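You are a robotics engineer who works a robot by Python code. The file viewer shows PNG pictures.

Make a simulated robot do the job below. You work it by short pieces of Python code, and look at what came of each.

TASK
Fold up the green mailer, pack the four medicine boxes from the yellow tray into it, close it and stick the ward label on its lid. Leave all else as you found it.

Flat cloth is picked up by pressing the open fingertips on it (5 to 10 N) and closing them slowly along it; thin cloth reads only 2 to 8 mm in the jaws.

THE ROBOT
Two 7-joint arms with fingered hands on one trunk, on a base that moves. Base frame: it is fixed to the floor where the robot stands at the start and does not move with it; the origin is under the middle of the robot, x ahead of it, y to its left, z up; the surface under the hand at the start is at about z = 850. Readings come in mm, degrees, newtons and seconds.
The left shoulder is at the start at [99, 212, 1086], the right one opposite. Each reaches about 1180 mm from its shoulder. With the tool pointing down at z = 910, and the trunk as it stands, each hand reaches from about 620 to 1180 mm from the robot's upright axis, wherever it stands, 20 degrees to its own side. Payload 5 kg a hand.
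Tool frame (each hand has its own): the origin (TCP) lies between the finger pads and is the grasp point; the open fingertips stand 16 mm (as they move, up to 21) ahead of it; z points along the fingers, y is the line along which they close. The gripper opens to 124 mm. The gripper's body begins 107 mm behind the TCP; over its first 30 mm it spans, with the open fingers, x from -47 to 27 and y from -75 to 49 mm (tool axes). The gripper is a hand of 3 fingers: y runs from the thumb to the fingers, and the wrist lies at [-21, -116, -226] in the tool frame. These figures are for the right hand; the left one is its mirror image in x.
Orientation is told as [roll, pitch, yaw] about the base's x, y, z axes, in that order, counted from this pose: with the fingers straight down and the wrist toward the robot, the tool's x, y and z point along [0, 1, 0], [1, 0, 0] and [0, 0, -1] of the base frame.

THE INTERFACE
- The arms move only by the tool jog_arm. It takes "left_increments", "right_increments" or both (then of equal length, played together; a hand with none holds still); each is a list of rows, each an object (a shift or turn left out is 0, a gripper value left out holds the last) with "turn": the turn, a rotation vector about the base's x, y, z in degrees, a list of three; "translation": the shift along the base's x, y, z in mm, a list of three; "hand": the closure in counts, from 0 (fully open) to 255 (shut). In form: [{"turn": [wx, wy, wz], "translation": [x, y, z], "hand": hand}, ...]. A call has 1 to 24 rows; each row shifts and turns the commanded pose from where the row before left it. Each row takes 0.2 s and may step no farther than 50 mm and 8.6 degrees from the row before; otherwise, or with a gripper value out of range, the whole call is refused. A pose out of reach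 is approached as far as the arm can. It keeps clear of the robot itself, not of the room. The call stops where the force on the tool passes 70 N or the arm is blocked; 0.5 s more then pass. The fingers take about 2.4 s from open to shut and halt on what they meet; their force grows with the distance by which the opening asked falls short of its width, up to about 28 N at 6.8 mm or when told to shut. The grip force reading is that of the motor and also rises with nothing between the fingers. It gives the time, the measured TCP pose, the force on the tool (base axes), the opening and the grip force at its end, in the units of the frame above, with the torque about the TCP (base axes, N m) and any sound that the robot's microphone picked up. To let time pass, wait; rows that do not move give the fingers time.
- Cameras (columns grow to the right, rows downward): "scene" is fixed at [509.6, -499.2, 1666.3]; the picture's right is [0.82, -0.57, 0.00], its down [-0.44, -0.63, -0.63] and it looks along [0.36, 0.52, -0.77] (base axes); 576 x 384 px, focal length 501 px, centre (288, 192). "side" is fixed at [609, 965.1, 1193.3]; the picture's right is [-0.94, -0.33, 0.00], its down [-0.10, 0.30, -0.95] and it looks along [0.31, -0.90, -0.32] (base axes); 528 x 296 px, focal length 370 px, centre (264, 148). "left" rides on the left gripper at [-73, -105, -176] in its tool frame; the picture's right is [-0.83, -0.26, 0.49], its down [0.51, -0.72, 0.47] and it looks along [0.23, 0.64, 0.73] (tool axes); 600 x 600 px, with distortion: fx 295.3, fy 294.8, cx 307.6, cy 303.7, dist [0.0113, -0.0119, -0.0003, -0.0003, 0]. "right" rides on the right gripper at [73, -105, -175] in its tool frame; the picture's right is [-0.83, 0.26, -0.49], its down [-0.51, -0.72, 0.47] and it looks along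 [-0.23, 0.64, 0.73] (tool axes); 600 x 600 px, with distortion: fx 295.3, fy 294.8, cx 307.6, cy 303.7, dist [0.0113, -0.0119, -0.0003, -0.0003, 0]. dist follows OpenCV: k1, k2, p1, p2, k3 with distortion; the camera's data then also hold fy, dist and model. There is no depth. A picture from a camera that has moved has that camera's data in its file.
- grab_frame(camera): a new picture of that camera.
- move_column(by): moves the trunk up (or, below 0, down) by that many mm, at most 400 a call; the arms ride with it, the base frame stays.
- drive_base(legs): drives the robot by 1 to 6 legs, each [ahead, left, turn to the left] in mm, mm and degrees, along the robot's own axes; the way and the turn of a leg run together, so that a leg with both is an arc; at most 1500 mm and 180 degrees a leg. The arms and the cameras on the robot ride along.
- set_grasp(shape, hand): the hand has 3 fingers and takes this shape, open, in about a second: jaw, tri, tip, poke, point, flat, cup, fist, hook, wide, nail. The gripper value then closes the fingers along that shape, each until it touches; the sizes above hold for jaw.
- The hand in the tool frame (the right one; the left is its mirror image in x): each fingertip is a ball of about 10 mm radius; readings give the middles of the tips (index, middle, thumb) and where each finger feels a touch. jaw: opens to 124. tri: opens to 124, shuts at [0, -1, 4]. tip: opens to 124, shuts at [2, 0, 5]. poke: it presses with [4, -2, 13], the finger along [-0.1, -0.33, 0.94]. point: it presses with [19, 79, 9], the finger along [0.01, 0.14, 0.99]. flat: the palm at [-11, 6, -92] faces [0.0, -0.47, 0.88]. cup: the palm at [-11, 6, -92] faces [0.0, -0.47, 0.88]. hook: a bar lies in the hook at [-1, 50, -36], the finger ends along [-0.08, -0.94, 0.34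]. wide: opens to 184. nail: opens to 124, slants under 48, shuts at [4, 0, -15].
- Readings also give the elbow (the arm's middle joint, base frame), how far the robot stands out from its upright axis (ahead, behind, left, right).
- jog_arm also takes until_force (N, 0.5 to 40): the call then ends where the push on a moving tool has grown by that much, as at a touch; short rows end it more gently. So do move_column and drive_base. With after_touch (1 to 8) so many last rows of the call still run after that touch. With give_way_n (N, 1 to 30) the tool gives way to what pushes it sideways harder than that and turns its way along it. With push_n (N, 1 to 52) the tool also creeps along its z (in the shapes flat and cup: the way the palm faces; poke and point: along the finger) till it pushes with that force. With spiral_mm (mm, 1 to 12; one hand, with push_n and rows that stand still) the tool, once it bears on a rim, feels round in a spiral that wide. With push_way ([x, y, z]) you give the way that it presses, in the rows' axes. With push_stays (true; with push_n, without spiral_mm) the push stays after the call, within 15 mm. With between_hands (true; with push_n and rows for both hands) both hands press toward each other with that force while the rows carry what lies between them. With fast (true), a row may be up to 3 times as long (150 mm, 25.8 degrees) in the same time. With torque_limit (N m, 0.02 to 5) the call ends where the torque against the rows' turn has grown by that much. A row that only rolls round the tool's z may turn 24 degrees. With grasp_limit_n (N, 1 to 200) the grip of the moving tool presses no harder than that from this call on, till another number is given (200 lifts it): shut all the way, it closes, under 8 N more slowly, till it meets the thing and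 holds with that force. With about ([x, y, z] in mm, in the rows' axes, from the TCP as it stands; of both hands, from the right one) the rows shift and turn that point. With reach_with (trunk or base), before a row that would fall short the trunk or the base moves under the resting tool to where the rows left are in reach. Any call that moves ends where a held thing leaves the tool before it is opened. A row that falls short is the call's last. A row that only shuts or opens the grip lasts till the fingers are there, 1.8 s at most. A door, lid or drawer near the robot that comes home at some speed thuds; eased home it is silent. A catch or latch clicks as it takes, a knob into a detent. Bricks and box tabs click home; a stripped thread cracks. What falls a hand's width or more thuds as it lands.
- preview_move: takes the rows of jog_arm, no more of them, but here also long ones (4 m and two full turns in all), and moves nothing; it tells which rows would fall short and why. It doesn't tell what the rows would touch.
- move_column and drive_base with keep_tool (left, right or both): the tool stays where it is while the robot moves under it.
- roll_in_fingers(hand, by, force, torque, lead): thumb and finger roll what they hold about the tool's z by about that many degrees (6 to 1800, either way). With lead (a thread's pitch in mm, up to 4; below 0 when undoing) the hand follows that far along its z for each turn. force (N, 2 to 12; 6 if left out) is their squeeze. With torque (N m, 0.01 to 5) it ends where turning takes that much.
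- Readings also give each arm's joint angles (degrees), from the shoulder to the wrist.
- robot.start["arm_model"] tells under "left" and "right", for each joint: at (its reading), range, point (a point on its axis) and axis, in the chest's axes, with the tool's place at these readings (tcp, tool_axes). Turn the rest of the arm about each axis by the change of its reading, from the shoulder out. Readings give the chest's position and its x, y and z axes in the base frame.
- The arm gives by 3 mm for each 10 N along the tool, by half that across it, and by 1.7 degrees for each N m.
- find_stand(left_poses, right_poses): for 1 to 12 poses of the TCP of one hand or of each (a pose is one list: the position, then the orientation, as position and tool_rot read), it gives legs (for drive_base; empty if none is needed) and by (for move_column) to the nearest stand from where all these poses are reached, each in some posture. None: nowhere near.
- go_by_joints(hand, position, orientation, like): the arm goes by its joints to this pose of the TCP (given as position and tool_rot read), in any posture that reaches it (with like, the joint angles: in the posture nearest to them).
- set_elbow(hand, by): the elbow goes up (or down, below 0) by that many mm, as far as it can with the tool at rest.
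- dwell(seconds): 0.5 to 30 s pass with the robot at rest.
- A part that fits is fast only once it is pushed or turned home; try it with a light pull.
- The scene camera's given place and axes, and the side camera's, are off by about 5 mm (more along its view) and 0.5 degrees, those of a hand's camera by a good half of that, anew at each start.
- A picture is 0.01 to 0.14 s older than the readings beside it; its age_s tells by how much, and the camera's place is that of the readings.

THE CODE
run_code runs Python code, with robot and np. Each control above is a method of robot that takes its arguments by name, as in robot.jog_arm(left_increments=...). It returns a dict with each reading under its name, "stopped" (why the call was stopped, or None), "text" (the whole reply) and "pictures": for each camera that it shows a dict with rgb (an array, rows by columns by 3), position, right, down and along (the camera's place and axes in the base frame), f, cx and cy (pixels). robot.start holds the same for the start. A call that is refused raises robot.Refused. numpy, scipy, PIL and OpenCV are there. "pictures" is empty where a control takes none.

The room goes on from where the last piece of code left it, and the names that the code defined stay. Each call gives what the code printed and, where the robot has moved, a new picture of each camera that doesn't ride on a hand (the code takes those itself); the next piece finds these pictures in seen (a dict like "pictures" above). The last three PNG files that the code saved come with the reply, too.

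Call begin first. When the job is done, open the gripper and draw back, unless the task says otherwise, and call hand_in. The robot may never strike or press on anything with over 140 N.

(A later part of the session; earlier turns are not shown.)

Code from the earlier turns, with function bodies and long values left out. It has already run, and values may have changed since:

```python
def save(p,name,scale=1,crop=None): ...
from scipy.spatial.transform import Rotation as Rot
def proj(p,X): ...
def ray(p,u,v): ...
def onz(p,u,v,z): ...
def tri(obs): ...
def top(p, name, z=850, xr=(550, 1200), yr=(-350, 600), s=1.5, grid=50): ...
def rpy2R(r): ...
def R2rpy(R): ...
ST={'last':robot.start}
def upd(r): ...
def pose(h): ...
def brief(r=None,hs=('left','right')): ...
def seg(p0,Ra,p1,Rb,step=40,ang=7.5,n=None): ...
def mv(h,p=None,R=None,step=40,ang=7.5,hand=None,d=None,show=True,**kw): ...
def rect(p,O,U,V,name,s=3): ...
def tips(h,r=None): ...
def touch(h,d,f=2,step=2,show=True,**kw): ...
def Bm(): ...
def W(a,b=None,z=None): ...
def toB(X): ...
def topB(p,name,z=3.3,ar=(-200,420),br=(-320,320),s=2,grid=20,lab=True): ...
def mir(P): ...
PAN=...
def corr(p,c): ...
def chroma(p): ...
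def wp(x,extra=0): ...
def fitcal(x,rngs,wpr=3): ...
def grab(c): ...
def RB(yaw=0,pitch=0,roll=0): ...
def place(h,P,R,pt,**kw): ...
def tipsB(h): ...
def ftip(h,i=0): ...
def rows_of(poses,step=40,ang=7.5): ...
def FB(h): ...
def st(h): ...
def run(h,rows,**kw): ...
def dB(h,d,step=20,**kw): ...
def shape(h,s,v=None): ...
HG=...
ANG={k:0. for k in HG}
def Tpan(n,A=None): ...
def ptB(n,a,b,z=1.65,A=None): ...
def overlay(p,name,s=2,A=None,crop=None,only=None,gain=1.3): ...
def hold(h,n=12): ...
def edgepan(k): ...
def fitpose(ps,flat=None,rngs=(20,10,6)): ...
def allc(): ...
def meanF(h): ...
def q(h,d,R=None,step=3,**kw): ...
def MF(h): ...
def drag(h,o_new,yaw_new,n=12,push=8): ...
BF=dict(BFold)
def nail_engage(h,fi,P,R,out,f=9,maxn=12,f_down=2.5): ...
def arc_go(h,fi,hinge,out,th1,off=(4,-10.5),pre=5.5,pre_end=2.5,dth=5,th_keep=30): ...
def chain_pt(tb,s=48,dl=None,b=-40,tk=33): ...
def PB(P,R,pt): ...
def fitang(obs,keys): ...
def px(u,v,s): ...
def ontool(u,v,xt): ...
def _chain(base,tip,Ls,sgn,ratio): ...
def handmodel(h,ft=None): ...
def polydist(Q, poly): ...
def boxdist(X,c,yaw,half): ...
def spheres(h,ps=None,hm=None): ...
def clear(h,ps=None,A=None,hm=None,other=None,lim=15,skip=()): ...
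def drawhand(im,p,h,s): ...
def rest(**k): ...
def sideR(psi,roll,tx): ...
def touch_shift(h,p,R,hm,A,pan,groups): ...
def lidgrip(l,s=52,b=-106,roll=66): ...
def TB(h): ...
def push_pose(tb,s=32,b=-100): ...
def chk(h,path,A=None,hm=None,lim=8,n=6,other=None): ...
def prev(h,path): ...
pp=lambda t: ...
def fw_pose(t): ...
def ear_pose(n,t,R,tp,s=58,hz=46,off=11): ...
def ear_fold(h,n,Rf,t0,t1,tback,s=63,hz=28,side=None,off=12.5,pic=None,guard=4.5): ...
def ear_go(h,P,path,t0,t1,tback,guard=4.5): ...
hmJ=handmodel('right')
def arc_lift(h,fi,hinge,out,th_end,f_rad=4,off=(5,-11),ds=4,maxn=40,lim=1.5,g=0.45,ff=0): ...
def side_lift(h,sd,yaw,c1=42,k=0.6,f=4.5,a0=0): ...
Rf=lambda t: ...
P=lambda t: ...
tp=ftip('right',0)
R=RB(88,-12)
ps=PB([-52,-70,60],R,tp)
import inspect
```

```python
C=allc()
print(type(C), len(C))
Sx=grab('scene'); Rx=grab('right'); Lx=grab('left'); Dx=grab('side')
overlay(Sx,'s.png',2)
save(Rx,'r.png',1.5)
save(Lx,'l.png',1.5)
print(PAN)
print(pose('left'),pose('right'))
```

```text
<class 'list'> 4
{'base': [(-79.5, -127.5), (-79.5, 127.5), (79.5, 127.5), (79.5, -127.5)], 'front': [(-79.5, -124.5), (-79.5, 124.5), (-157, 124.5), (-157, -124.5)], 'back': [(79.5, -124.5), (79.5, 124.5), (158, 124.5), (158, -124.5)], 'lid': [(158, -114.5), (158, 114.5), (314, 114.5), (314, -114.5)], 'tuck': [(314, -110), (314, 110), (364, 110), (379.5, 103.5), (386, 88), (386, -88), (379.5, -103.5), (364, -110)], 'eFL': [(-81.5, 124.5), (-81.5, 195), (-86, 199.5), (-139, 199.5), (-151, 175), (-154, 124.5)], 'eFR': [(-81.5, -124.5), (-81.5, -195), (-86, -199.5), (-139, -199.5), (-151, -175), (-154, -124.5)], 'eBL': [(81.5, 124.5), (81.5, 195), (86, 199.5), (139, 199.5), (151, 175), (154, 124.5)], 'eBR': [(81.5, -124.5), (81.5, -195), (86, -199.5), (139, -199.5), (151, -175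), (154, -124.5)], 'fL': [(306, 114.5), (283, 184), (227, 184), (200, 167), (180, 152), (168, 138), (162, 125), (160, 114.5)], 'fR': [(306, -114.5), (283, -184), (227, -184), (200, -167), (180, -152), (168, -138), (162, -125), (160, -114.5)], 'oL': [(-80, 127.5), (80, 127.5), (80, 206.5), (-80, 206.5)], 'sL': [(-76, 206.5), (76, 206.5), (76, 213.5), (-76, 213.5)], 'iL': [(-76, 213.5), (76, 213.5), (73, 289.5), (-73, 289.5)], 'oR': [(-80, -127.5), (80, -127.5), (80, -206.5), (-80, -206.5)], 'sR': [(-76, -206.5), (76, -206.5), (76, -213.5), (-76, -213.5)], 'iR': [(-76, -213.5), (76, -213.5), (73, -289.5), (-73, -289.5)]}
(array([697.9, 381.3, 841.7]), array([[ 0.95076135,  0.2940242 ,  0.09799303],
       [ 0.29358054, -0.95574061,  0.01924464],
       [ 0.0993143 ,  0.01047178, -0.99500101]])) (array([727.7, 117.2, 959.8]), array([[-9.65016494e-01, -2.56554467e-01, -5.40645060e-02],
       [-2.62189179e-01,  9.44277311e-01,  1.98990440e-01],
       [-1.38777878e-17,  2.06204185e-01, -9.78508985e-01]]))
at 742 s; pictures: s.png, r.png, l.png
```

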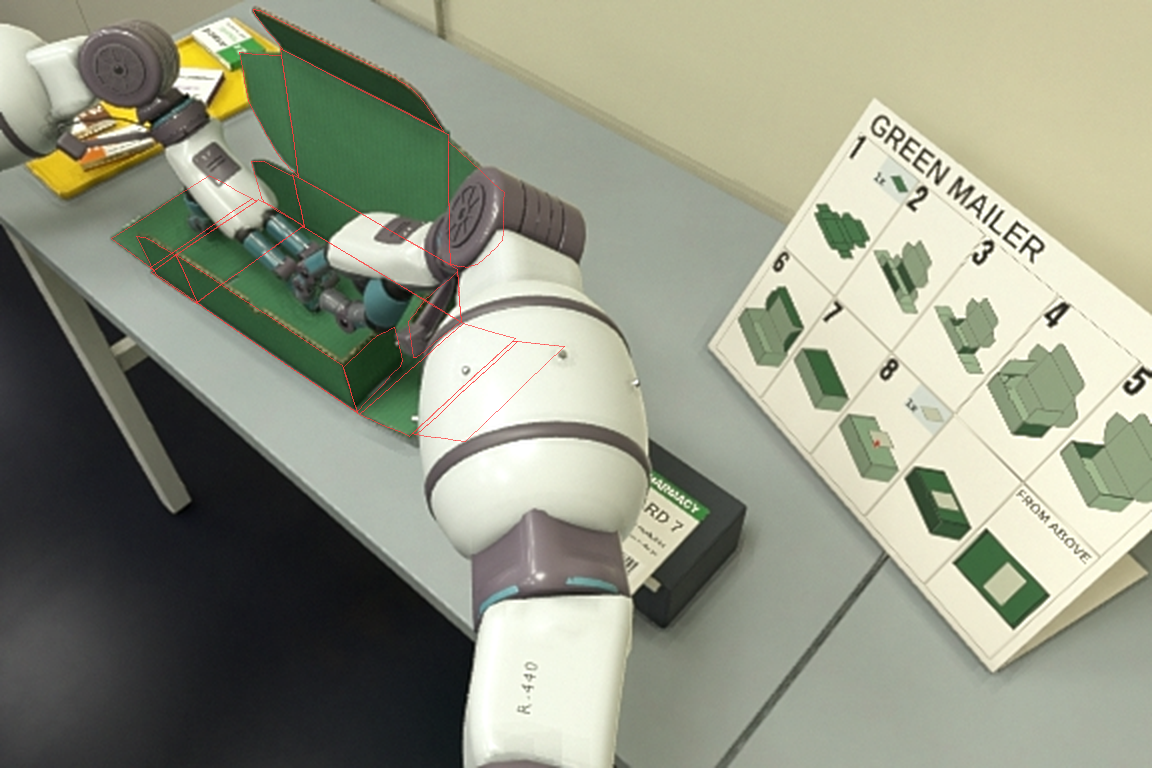

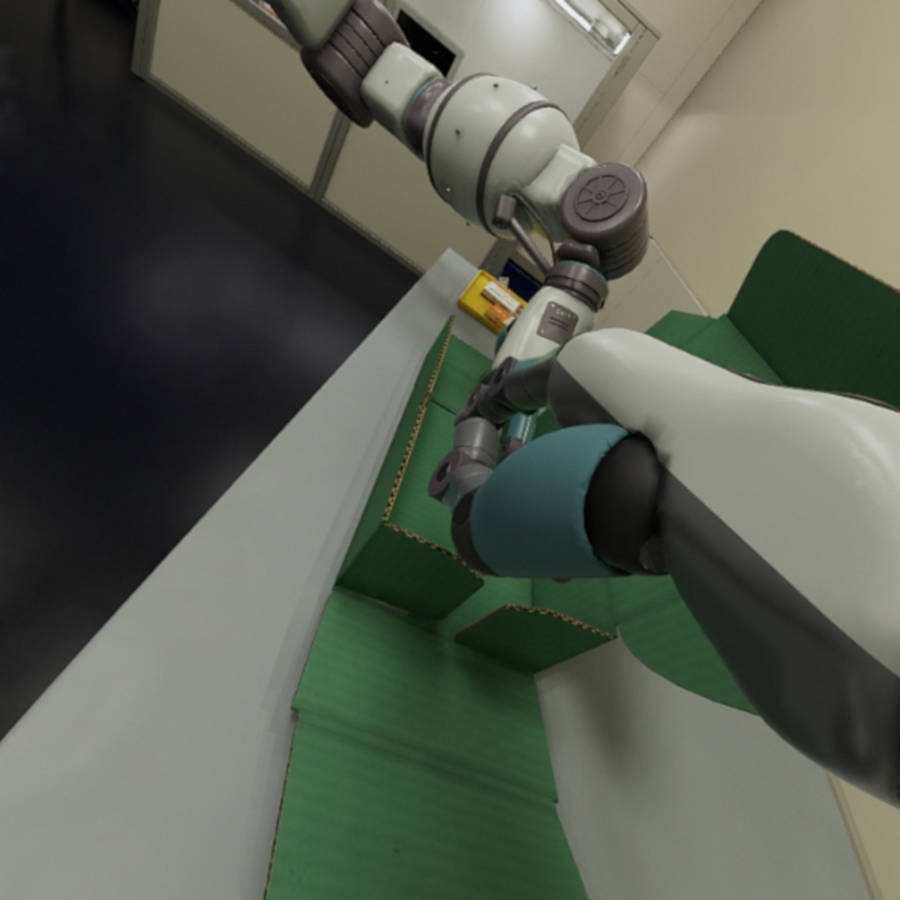

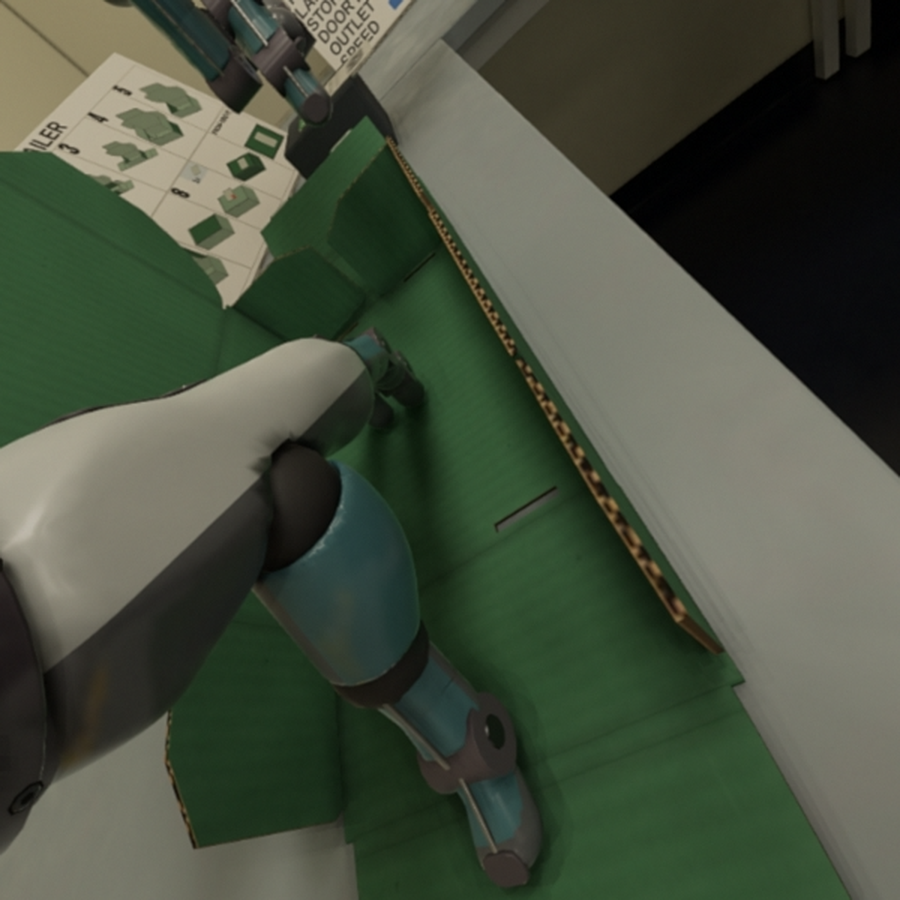

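```python
np.set_printoptions(precision=2,suppress=True,linewidth=160)
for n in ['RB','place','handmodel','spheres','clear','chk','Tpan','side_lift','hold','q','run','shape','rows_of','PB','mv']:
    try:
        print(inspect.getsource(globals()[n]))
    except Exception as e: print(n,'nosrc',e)
print(Bm())
for a in [(0,0,0),(90,0,0),(90,20,0),(90,0,20)]:
    print(a); print(Bm().T@RB(*a))
print(hmJ)
print(HG)
```

```text
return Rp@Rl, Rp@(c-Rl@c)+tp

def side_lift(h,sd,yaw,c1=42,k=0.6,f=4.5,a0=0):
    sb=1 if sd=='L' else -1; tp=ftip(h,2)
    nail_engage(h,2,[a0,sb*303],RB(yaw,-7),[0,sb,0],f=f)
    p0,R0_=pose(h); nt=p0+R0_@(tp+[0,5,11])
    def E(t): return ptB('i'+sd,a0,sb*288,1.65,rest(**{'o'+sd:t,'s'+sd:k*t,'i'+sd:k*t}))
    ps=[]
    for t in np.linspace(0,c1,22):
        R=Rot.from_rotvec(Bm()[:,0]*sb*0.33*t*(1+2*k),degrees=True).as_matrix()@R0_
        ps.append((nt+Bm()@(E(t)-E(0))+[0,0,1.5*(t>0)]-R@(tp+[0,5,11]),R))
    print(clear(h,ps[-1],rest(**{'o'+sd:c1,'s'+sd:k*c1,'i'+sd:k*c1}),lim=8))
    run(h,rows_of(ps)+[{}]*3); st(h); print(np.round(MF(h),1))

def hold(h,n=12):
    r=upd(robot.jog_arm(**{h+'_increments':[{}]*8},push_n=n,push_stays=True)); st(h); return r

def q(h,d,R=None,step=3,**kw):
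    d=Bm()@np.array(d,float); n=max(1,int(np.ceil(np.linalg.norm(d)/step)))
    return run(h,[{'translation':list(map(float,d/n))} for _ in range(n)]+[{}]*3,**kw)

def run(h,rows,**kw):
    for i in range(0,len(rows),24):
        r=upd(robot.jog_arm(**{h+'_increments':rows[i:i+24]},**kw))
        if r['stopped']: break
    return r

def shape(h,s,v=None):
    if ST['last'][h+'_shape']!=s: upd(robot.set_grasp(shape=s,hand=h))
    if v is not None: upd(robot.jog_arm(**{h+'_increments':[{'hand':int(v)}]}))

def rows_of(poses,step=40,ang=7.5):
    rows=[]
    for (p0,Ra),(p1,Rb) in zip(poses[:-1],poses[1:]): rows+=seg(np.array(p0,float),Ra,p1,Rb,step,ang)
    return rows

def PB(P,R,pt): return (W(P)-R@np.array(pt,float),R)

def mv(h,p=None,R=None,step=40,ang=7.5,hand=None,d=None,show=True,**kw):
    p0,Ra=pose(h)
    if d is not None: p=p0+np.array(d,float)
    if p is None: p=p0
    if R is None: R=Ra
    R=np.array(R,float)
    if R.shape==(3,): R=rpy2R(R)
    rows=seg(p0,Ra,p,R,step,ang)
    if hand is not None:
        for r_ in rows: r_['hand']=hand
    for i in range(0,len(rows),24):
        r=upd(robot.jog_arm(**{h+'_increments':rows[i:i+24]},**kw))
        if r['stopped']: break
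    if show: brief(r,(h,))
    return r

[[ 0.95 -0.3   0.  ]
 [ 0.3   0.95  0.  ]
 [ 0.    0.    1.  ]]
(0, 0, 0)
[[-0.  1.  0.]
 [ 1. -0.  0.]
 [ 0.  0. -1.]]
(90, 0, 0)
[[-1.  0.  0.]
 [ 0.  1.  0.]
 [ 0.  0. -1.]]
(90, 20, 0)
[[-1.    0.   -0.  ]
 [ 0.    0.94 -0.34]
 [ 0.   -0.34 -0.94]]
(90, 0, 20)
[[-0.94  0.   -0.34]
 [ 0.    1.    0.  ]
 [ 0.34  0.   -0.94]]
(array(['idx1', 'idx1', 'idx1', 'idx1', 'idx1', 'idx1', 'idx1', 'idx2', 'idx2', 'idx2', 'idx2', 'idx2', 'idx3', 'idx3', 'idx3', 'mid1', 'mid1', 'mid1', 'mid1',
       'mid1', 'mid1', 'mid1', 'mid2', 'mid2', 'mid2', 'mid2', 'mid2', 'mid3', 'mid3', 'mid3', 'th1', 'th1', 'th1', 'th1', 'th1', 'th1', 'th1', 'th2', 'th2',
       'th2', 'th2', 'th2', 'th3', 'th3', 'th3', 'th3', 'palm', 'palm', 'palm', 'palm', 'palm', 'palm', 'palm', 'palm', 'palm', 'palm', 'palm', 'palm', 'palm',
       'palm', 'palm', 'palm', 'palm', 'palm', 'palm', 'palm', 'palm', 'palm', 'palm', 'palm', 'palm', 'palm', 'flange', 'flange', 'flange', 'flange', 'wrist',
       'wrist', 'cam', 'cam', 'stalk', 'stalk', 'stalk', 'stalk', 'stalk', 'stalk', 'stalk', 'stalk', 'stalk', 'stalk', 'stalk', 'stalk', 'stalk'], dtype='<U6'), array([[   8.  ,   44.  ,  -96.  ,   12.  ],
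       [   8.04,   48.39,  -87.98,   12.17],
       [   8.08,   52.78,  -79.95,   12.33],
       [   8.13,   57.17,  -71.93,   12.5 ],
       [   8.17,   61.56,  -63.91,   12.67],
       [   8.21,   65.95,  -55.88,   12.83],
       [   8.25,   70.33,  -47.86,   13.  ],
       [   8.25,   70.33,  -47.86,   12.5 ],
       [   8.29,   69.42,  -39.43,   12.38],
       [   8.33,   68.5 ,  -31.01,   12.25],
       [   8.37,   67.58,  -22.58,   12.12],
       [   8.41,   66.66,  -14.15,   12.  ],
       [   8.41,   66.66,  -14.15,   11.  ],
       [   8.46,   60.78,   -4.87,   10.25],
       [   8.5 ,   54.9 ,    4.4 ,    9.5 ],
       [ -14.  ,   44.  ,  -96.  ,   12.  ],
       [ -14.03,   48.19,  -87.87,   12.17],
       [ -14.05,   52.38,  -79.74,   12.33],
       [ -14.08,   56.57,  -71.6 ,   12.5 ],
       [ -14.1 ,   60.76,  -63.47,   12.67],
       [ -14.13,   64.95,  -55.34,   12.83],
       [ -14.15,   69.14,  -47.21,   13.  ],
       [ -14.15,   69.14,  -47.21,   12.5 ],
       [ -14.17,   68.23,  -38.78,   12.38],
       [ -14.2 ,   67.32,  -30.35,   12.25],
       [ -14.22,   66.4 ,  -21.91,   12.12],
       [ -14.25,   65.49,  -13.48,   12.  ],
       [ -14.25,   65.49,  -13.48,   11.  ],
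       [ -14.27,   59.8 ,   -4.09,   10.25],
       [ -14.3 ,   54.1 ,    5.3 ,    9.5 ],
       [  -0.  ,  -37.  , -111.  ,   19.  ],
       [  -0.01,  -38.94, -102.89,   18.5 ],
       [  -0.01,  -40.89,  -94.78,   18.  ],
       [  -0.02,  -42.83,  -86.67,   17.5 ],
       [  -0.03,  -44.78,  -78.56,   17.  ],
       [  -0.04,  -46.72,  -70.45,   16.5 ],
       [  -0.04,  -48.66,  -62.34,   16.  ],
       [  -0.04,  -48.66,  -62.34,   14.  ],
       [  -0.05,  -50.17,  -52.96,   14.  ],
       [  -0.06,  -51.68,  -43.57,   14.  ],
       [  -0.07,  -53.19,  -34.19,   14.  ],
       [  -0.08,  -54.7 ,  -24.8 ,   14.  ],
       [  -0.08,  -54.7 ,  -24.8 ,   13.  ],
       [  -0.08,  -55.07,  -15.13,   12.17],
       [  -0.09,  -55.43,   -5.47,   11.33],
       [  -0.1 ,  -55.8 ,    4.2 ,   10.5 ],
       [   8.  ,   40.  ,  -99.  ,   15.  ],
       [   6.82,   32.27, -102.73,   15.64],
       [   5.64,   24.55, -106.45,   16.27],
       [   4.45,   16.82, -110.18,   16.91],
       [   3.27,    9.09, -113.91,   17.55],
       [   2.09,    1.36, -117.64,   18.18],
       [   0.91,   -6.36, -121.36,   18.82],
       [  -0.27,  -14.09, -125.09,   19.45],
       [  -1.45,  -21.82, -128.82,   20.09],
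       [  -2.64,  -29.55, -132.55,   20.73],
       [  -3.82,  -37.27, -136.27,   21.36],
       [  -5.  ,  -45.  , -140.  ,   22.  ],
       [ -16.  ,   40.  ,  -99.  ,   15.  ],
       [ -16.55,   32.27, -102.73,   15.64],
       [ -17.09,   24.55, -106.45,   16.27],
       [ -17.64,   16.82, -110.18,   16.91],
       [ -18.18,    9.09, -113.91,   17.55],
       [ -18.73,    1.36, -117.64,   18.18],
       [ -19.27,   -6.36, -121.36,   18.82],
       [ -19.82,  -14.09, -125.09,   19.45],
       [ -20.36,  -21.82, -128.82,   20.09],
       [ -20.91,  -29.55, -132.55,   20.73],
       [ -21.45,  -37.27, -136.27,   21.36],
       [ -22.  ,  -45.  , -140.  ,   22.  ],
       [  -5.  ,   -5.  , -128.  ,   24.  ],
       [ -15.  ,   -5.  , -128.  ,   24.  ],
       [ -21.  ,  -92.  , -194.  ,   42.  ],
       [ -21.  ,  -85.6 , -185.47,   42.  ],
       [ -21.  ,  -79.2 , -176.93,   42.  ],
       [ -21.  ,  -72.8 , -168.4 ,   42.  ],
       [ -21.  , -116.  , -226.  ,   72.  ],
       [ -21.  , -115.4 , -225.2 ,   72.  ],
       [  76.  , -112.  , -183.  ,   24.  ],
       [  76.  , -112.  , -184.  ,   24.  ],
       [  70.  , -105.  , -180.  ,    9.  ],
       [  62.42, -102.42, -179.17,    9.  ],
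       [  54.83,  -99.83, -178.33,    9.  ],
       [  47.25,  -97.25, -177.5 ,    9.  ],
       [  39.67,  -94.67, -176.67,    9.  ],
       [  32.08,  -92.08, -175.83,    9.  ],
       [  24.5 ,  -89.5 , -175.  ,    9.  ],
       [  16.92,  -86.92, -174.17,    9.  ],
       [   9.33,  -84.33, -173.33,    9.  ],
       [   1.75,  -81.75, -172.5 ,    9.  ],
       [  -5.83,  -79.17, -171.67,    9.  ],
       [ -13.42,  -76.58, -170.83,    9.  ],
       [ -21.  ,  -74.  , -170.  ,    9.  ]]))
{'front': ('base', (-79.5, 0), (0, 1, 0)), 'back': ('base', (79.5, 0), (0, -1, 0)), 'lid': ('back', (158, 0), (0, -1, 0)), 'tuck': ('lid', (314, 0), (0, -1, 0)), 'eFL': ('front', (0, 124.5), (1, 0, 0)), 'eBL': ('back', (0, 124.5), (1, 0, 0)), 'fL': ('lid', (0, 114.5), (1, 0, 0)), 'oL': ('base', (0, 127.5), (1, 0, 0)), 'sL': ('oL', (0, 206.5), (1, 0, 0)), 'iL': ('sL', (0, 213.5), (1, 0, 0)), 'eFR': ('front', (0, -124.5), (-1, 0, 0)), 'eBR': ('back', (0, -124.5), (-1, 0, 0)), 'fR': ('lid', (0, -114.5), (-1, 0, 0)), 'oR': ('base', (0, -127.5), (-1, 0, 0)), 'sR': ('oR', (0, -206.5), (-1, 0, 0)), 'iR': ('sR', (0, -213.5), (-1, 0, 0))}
at 742 s; pictures: none, as the robot has not moved
```

```python
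def wval(w): return int(round(np.clip(255*(1-w/124.),0,255)))
def ftw(h,w):
    m=1 if h=='right' else -1
    return [[8.5*m,w/2+9.7,4.5],[-16*m,w/2+10,5],[0,-w/2-10.5,3.5]]
def rp(sb,u,z,pitch,w,a=0,yaw=90):
    return PB([a,sb*u,z],RB(-sb*yaw,pitch),[0,w/2+10,4.7])
mv('right',d=[0,0,45])
shape('right','jaw',wval(24)); st('right'); print(ST['last']['right_fingertips'])
hm=handmodel('right')
for g in ['idx1','idx2','idx3','th1','th2','th3']:
    ii=np.where(hm[0]==g)[0]; print(g,hm[1][ii[0]],hm[1][ii[-1]])
path=[pose('right'),rp(-1,305,150,-25,24),rp(-1,305,50,-30,24)]
chk('right',path,hm=hm); prev('right',path)
for u,z,A in [(305,50,rest()),(215,90,rest(oR=45,sR=18,iR=18)),(150,55,rest(oR=88,sR=12,iR=12))]:
    print(u,z,clear('right',rp(-1,u,z,-30,24),A,hm,lim=25))
```

```text
R p [ 727.9  117.4 1004.8] rot [  0.  -11.7 105.3] F [ 0.6 -0.5  0.3] w 119.3 g 0.1 point
  t 742.4 stopped: None ["right joints allow a turn about the tool's z of: [200.0, -140.0]"]
R tips [[-54.9, -125.3, 154.7], [-30.4, -126.2, 155.0], [-48.5, -169.1, 146.0]] F [0.6 0.  0.4] w 23.2 g 0.0  ['left_touch: [-, [10.1, 107.3, -8.5], [-0.7, -103.1, -12.7]]']
[[8.4, 21.1, 4.5], [-16.1, 21.2, 4.1], [0.3, -23.3, 4.0]]
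idx1 [  8.  44. -96.  12.] [  8.2   51.41 -41.37  13.  ]
idx2 [  8.2   51.41 -41.37  12.5 ] [  8.33  37.48 -10.25  12.  ]
idx3 [  8.33  37.48 -10.25  11.  ] [ 8.4 21.1  4.5  9.5]
th1 [  -0.  -37. -111.   19.] [  0.13 -37.2  -61.08  16.  ]
th2 [  0.13 -37.2  -61.08  14.  ] [  0.23 -32.56 -23.43  14.  ]
th3 [  0.23 -32.56 -23.43  13.  ] [  0.3 -23.3   4.   10.5]
   [  -0. -327.   84.] {('th2', 'disp'): 8.0}
   [  -0. -327.   63.] {('th3', 'disp'): 6.0, ('th2', 'disp'): -5.0, ('th1', 'disp'): 4.0}
   [  -0. -326.   43.] {('th3', 'disp'): 6.0, ('th2', 'disp'): -16.0, ('th1', 'disp'): -18.0}
every row is in reach
305 50 {('mid2', 'iR'): 13.0, ('idx2', 'iR'): 12.0, ('mid3', 'iR'): 14.0, ('idx3', 'iR'): 13.0, ('th3', 'table'): 17.0, ('th3', 'disp'): 6.0, ('th2', 'disp'): -16.0, ('th1', 'disp'): -18.0}
215 90 {('mid3', 'iR'): 2.0, ('idx3', 'iR'): 2.0, ('mid2', 'iR'): -0.0, ('idx2', 'iR'): -1.0, ('idx1', 'iR'): 1.0, ('mid1', 'iR'): 1.0}
150 55 {('mid2', 'eFR'): 23.0, ('idx2', 'eFR'): 14.0, ('mid3', 'eFR'): 24.0, ('idx3', 'eFR'): 15.0, ('mid2', 'eBR'): 7.0, ('idx2', 'eBR'): 14.0, ('mid3', 'eBR'): 8.0, ('idx3', 'eBR'): 15.0, ('mid3', 'oR'): 1.0, ('idx3', 'oR'): 1.0, ('mid2', 'oR'): 0.0, ('idx2', 'oR'): 0.0, ('idx1', 'oR'): 19.0, ('mid1', 'oR'): 19.0, ('mid3', 'sR'): 2.0, ('idx3', 'sR'): 2.0, ('mid2', 'sR'): 1.0, ('idx2', 'sR'): 1.0, ('idx1', 'sR'): 14.0, ('mid1', 'sR'): 14.0, ('mid3', 'iR'): 6.0, ('idx3', 'iR'): 6.0, ('mid2', 'iR'): 2.0, ('idx2', 'iR'): 2.0, ('idx1', 'iR'): 11.0, ('mid1', 'iR'): 11.0, ('th3', 'table'): 22.0}
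at 746 s; pictures: scene, side
```

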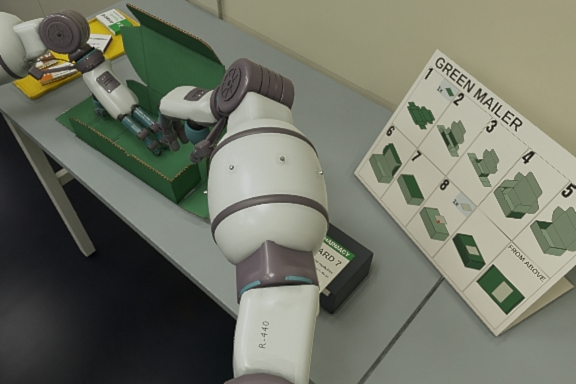

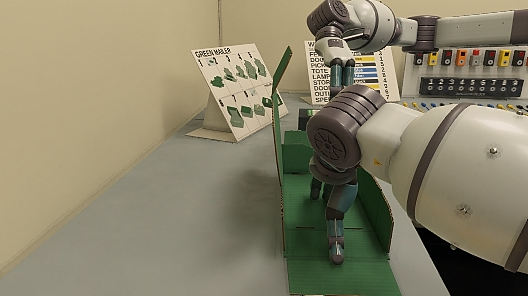

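```python
def Rtilt(sb,yaw,t):
    # fingers lean inward by t about the blank's a axis
    return Rot.from_rotvec(Bm()[:,0]*(-sb)*t,degrees=True).as_matrix()@RB(-sb*yaw)
print(Bm().T@Rtilt(-1,0,40))
tI=np.array([8.4,21.1,4.5])
def sp(u,z,t,yaw=0,a=15,sb=-1): return PB([a,sb*u,z],Rtilt(sb,yaw,t),tI*[-sb,1,1])
path=[pose('right'),sp(290,150,20,45),sp(295,120,40),sp(295,42,42),sp(265,40,42)]
chk('right',path,hm=hm); prev('right',path+[sp(215,85,42),sp(150,60,35)])
for u,z,t,A in [(295,42,42,rest()),(265,40,42,rest()),(235,75,42,rest(oR=35,sR=12,iR=12)),(195,80,42,rest(oR=55,sR=15,iR=15)),(140,60,35,rest(oR=90,sR=12,iR=12))]:
    print(u,z,clear('right',sp(u,z,t),A,hm,lim=22))
```

```text
[[-0.    1.    0.  ]
 [ 0.77 -0.    0.64]
 [ 0.64  0.   -0.77]]
   [  -6. -280.   38.] {('idx2', 'iR'): 5.0}
   [  -6. -274.   38.] {('idx2', 'iR'): 1.0, ('idx3', 'iR'): 5.0, ('th2', 'iR'): 7.0}
every row is in reach
295 42 {('mid3', 'table'): 16.0, ('palm', 'disp'): 9.0, ('mid1', 'disp'): 10.0, ('th1', 'disp'): 15.0}
265 40 {('th2', 'iR'): 7.0, ('idx3', 'iR'): 5.0, ('idx2', 'iR'): 1.0, ('idx1', 'iR'): 8.0, ('th3', 'iR'): 8.0, ('mid3', 'table'): 14.0, ('palm', 'disp'): 20.0}
235 75 {('th2', 'iR'): 18.0, ('idx3', 'iR'): 10.0, ('idx2', 'iR'): 10.0, ('idx1', 'iR'): 16.0, ('th3', 'iR'): 17.0}
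195 80 {('idx3', 'oR'): 15.0, ('th3', 'oR'): 18.0, ('idx2', 'sR'): 21.0, ('idx3', 'sR'): 10.0, ('th3', 'sR'): 14.0, ('idx2', 'iR'): 14.0, ('idx3', 'iR'): 8.0, ('th3', 'iR'): 14.0}
140 60 {('idx3', 'eFR'): 19.0, ('th3', 'eFR'): 15.0, ('idx2', 'eBR'): 10.0, ('idx3', 'eBR'): 4.0, ('th2', 'oR'): 20.0, ('mid3', 'oR'): 22.0, ('idx3', 'oR'): 1.0, ('idx2', 'oR'): 7.0, ('th3', 'oR'): 7.0, ('idx2', 'sR'): 9.0, ('idx3', 'sR'): 10.0, ('th2', 'sR'): 20.0, ('th3', 'sR'): 17.0, ('idx2', 'iR'): 14.0, ('idx3', 'iR'): 15.0, ('th3', 'iR'): 22.0}
at 746 s; pictures: scene, side
```

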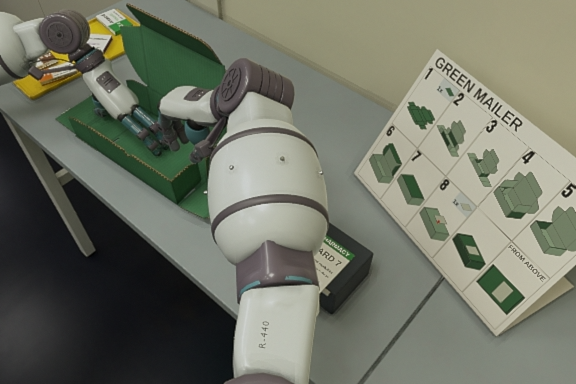

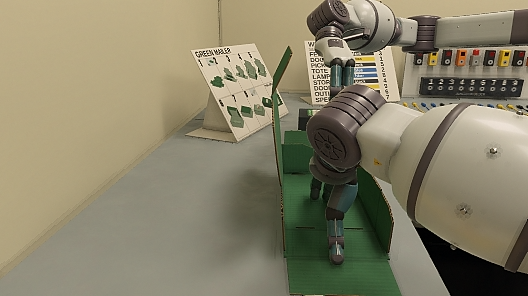

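```python
path=[pose('right'),sp(288,150,20,45),sp(290,115,36),sp(284,46,36)]
chk('right',path,hm=hm)
for p_,R_ in path[1:]: mv('right',p_,R_,step=30,show=False)
st('right')
Sx=grab('scene'); Rx=grab('right'); Lx=grab('left')
overlay(Sx,'s.png',2); overlay(Rx,'r.png',1.5); overlay(Lx,'l.png',1.5)
```

```text
[  -6. -296.   72.] {('idx3', 'iR'): 3.0}
   [  -6. -295.   59.] {('idx2', 'iR'): 7.0, ('idx3', 'iR'): 5.0}
R tips [[11.6, -285.6, 44.8], [13.1, -305.5, 31.7], [-31.7, -292.3, 41.4]] F [-0.5  0.1  0.8] w 22.3 g 0.0  ['left_touch: [-, [8.9, 105.8, -8.0], [-0.6, -104.1, -12.0]]']
at 751 s; pictures: scene, side, s.png, r.png, l.png
```

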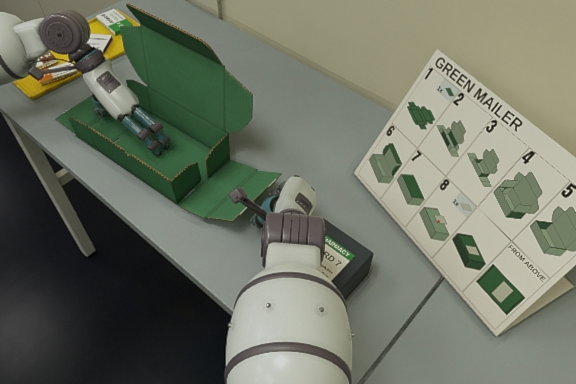

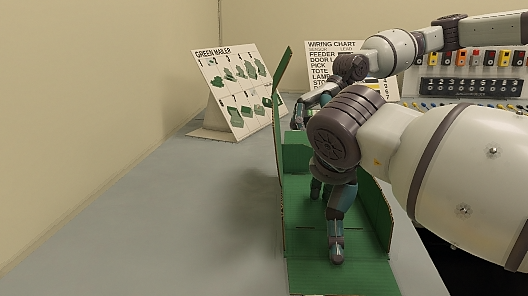

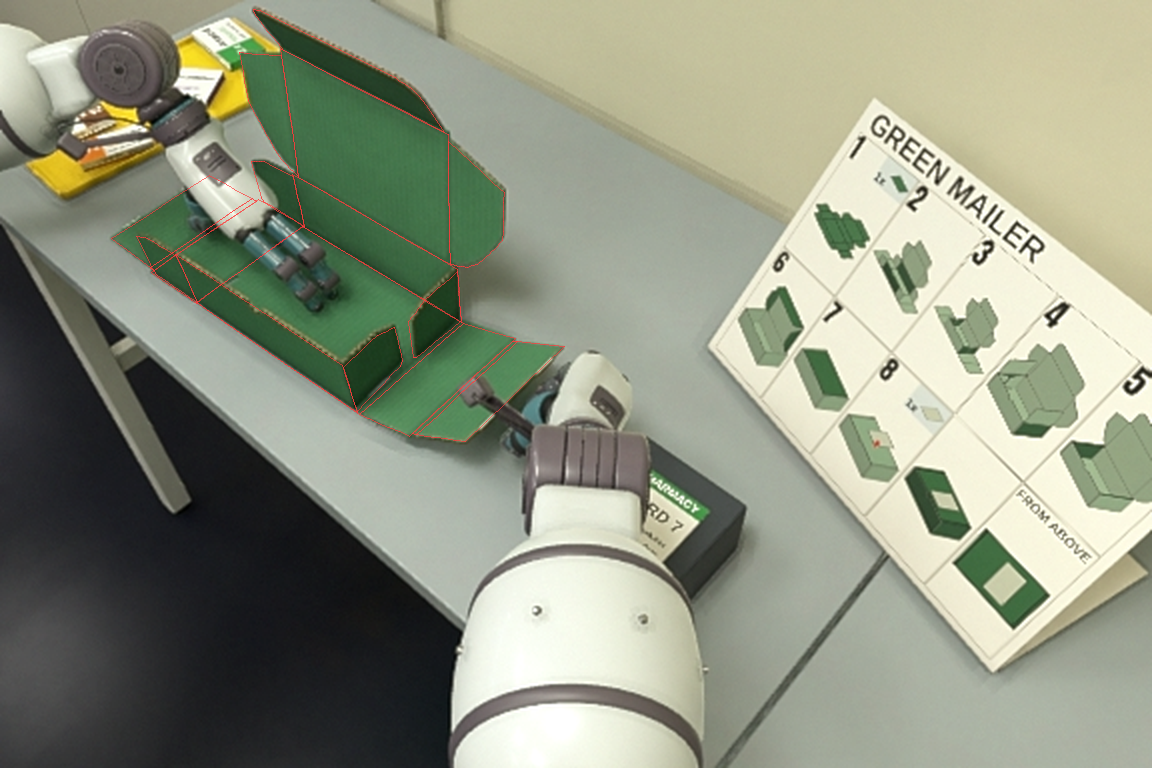

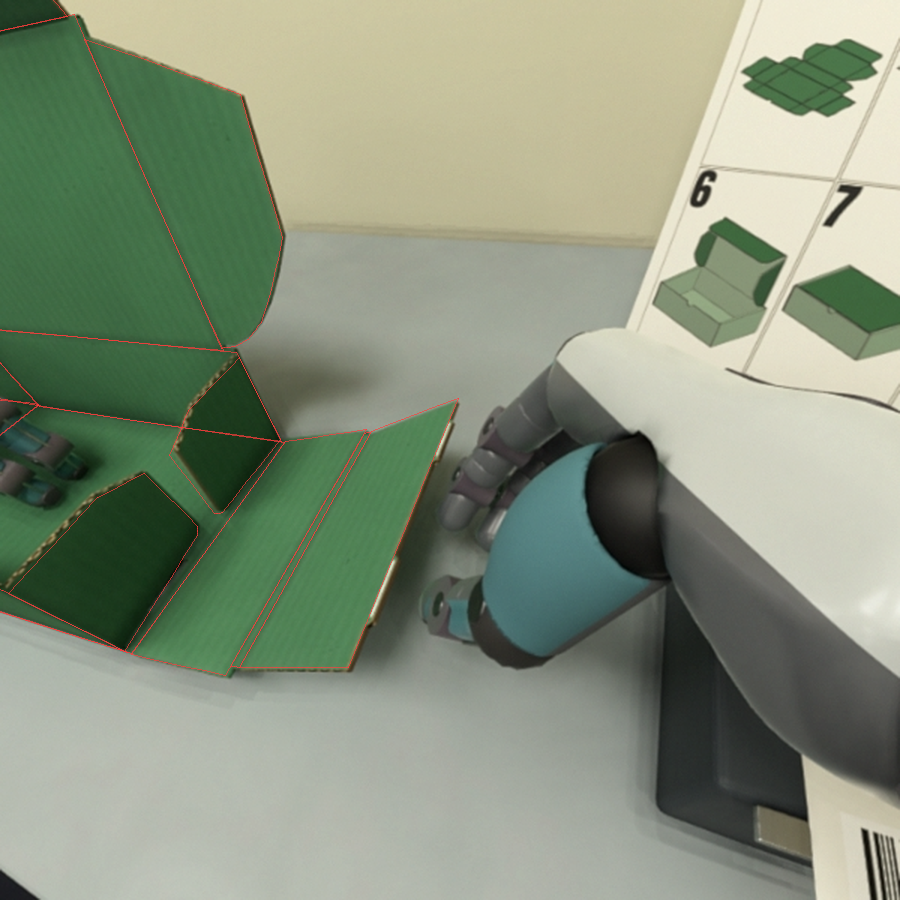

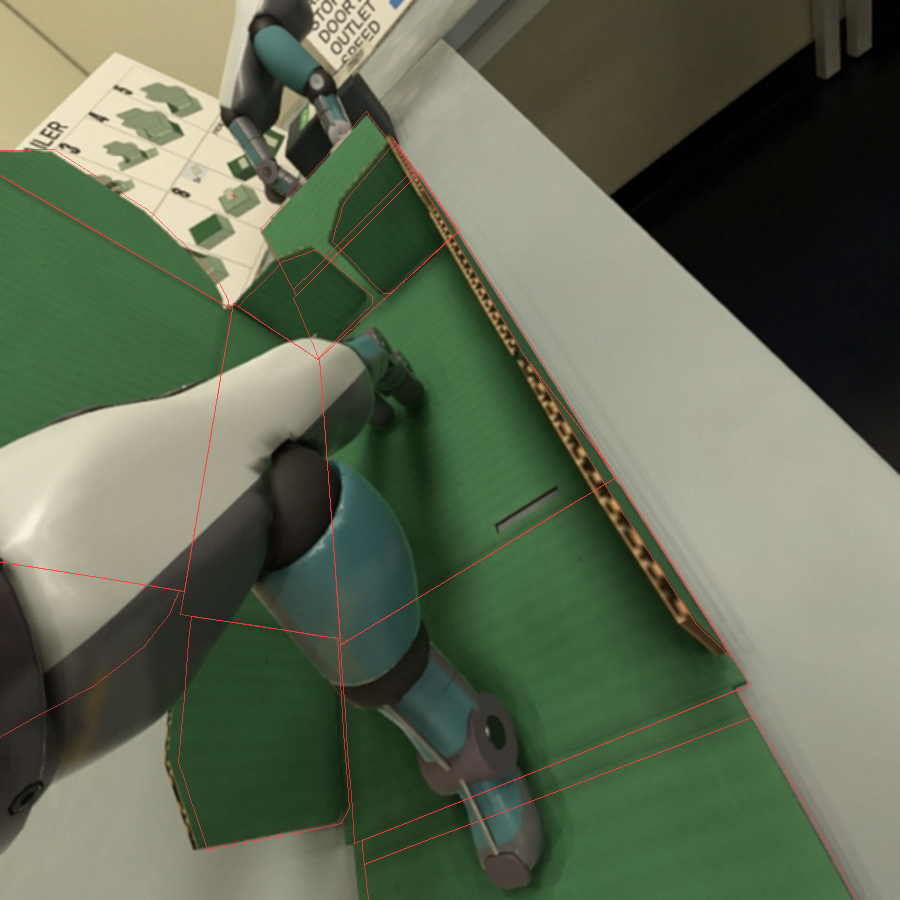

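```python
pts=[(284,46,36),(262,48,42),(235,70,42),(198,76,42),(168,66,40),(146,60,38)]
ps=[sp(u,z,t) for u,z,t in pts]
r=run('right',rows_of([pose('right')]+ps[1:],step=8)+[{}]*3,until_force=12); st('right'); print(r['stopped'],MF('right'))
Rx=grab('right'); overlay(Rx,'r.png',1.5,A=rest(oR=84,sR=12,iR=12))
```

```text
R tips [[19.4, -183.8, 77.0], [19.6, -202.9, 61.2], [-25.3, -190.5, 71.7]] F [-0. -3.  3.] w 24.4 g 0.1 STOP stopped in row 17 (right hand): the force on the tool changed by as mu ['left_touch: [-, [9.4, 107.5, -8.3], [-0.6, -102.9, -12.4]]', 'right_touch: [[14.3, 21.7, 16.0], -, -]']
stopped in row 17 (right hand): the force on the tool changed by as much as was asked; the commanded pose now lies on the row's line, as far along as the tool got [-0.01 -3.04  3.  ]
at 757 s; pictures: scene, side, r.png
```

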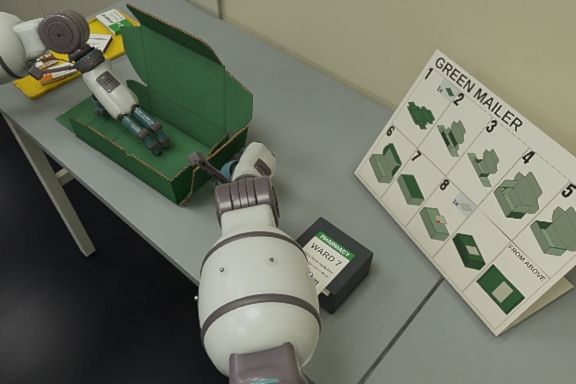

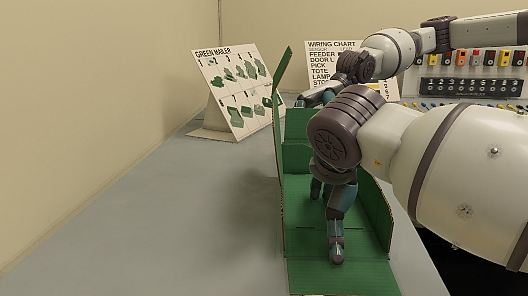

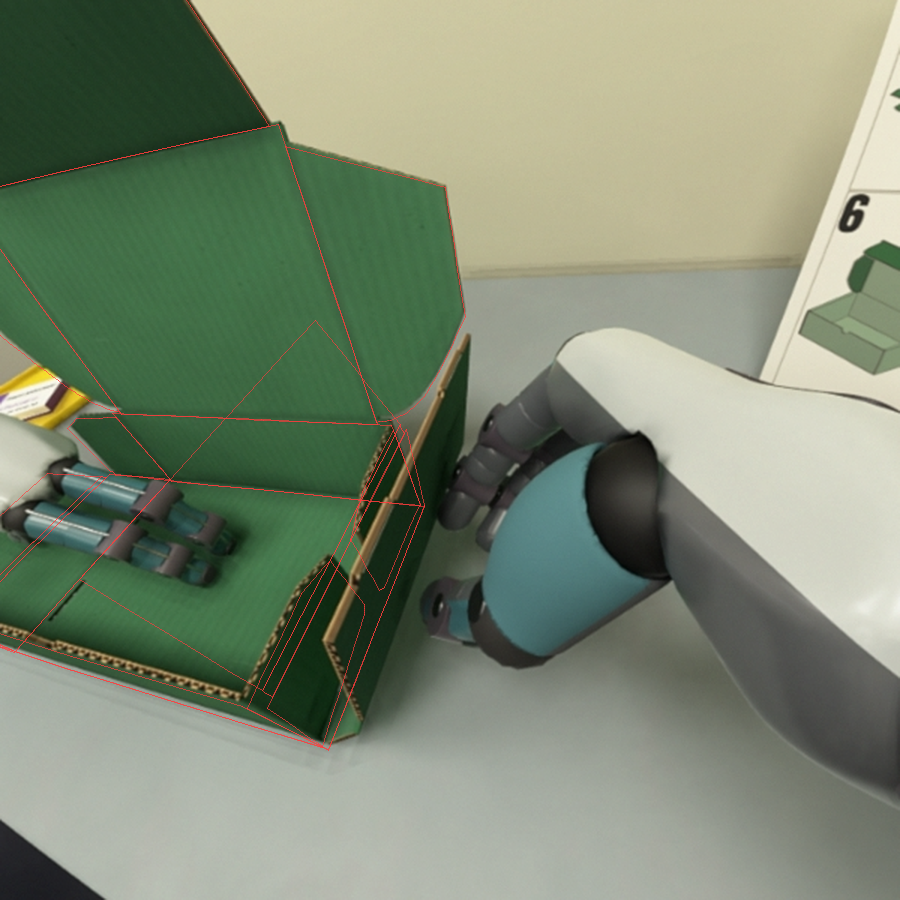

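```python
tip=tipsB('right')[0]; u0,z0=-tip[1]-127.5,tip[2]-1.65
rad=np.hypot(u0,z0); a0_=np.degrees(np.arctan2(z0,u0)); print(rad,a0_)
for a1 in [66,76,81]:
    tip=tipsB('right')[0]; u0,z0=-tip[1]-127.5,tip[2]-1.65; a0_=np.degrees(np.arctan2(z0,u0))
    ps=[pose('right')]+[sp(127.5+rad*np.cos(np.radians(t)),1.65+rad*np.sin(np.radians(t)),40,a=17) for t in np.linspace(a0_,a1,5)[1:]]
    r=run('right',rows_of(ps,step=8)+[{}]*3,until_force=10); st('right'); print(MF('right'))
    if r['stopped']: break
Rx=grab('right'); overlay(Rx,'r.png',1.5,A=rest(oR=86,sR=8,iR=6))
```

```text
94.06015362522007 53.233656169928594
R tips [[18.0, -168.1, 86.1], [18.3, -187.4, 71.9], [-26.6, -174.9, 82.1]] F [ 1.1 -2.   1.9] w 23.3 g 0.0  ['left_touch: [-, [9.9, 105.7, -7.9], [-1.3, -103.1, -11.6]]', 'right_touch: [[12.7, 22.9, 16.7], -, -]']
[ 1.06 -1.58  1.89]
R tips [[15.0, -148.9, 92.3], [16.0, -168.3, 77.2], [-28.9, -155.8, 87.5]] F [-0.2 -0.6 -0.2] w 22.8 g 0.0  ['left_touch: [-, [10.0, 107.1, -8.1], [-0.8, -103.2, -12.2]]', 'right_touch: [[13.9, 22.1, 16.6], -, -]']
[-0.25 -1.23 -0.34]
R tips [[18.3, -141.1, 95.1], [17.3, -160.9, 80.3], [-27.6, -148.4, 90.6]] F [ 0.6 -0.6  0.1] w 23.1 g 0.1  ['left_touch: [-, [9.8, 107.4, -7.8], [-1.1, -103.4, -12.6]]', 'right_touch: [[13.6, 23.0, 17.2], -, -]']
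[ 0.13 -0.9  -0.09]
at 762 s; pictures: scene, side, r.png
```

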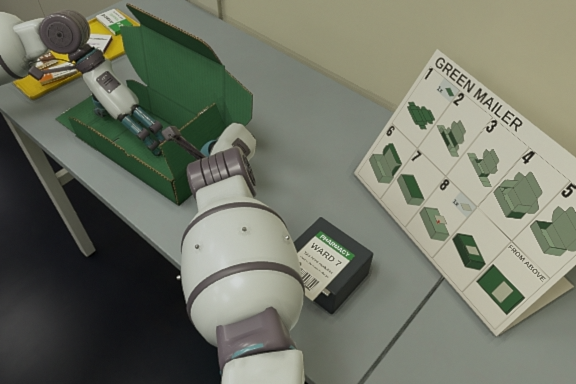

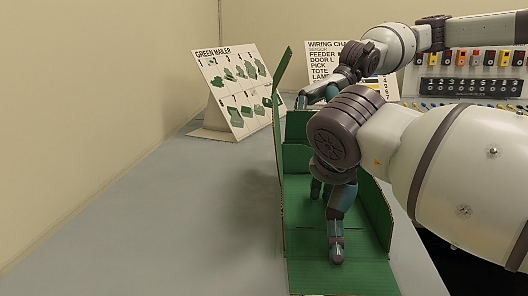

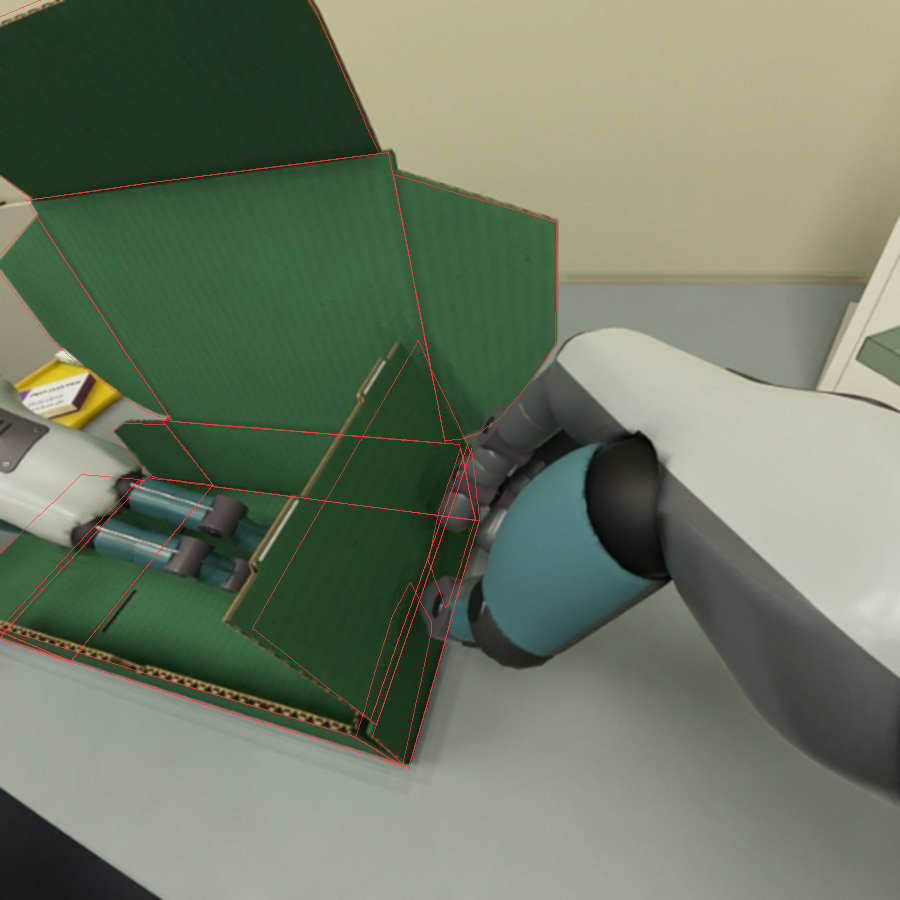

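```python
q('right',[0,4,0],step=2,until_force=5); st('right'); print(MF('right'))
ps=[pose('right')]+[sp(127.5+rad*np.cos(np.radians(t)),1.65+rad*np.sin(np.radians(t)),40,a=17) for t in [75,65,55,48]]+[sp(225,95,38)]
run('right',rows_of(ps,step=10)+[{}]*2); st('right')
Rx=grab('right'); Sx=grab('scene')
A=rest(oR=65,sR=10,iR=8)
overlay(Rx,'r.png',1.5,A=A); overlay(Sx,'s.png',2,A=A)
```

```text
R tips [[17.7, -137.5, 92.9], [17.9, -155.9, 78.7], [-27.0, -143.5, 89.0]] F [-0.3 -0.6  0.5] w 23.0 g 0.1  ['left_touch: [-, [10.1, 107.0, -7.5], [-1.0, -104.6, -11.7]]', 'right_touch: [[14.1, 22.3, 16.8], -, -]']
[ 0.09 -0.65  0.56]
R tips [[16.1, -225.2, 95.5], [15.3, -244.3, 81.2], [-29.7, -231.8, 91.2]] F [0.8 0.4 0.4] w 23.5 g 0.1  ['left_touch: [-, [10.0, 106.9, -9.4], [-1.6, -103.0, -11.8]]']
at 767 s; pictures: scene, side, r.png, s.png
```

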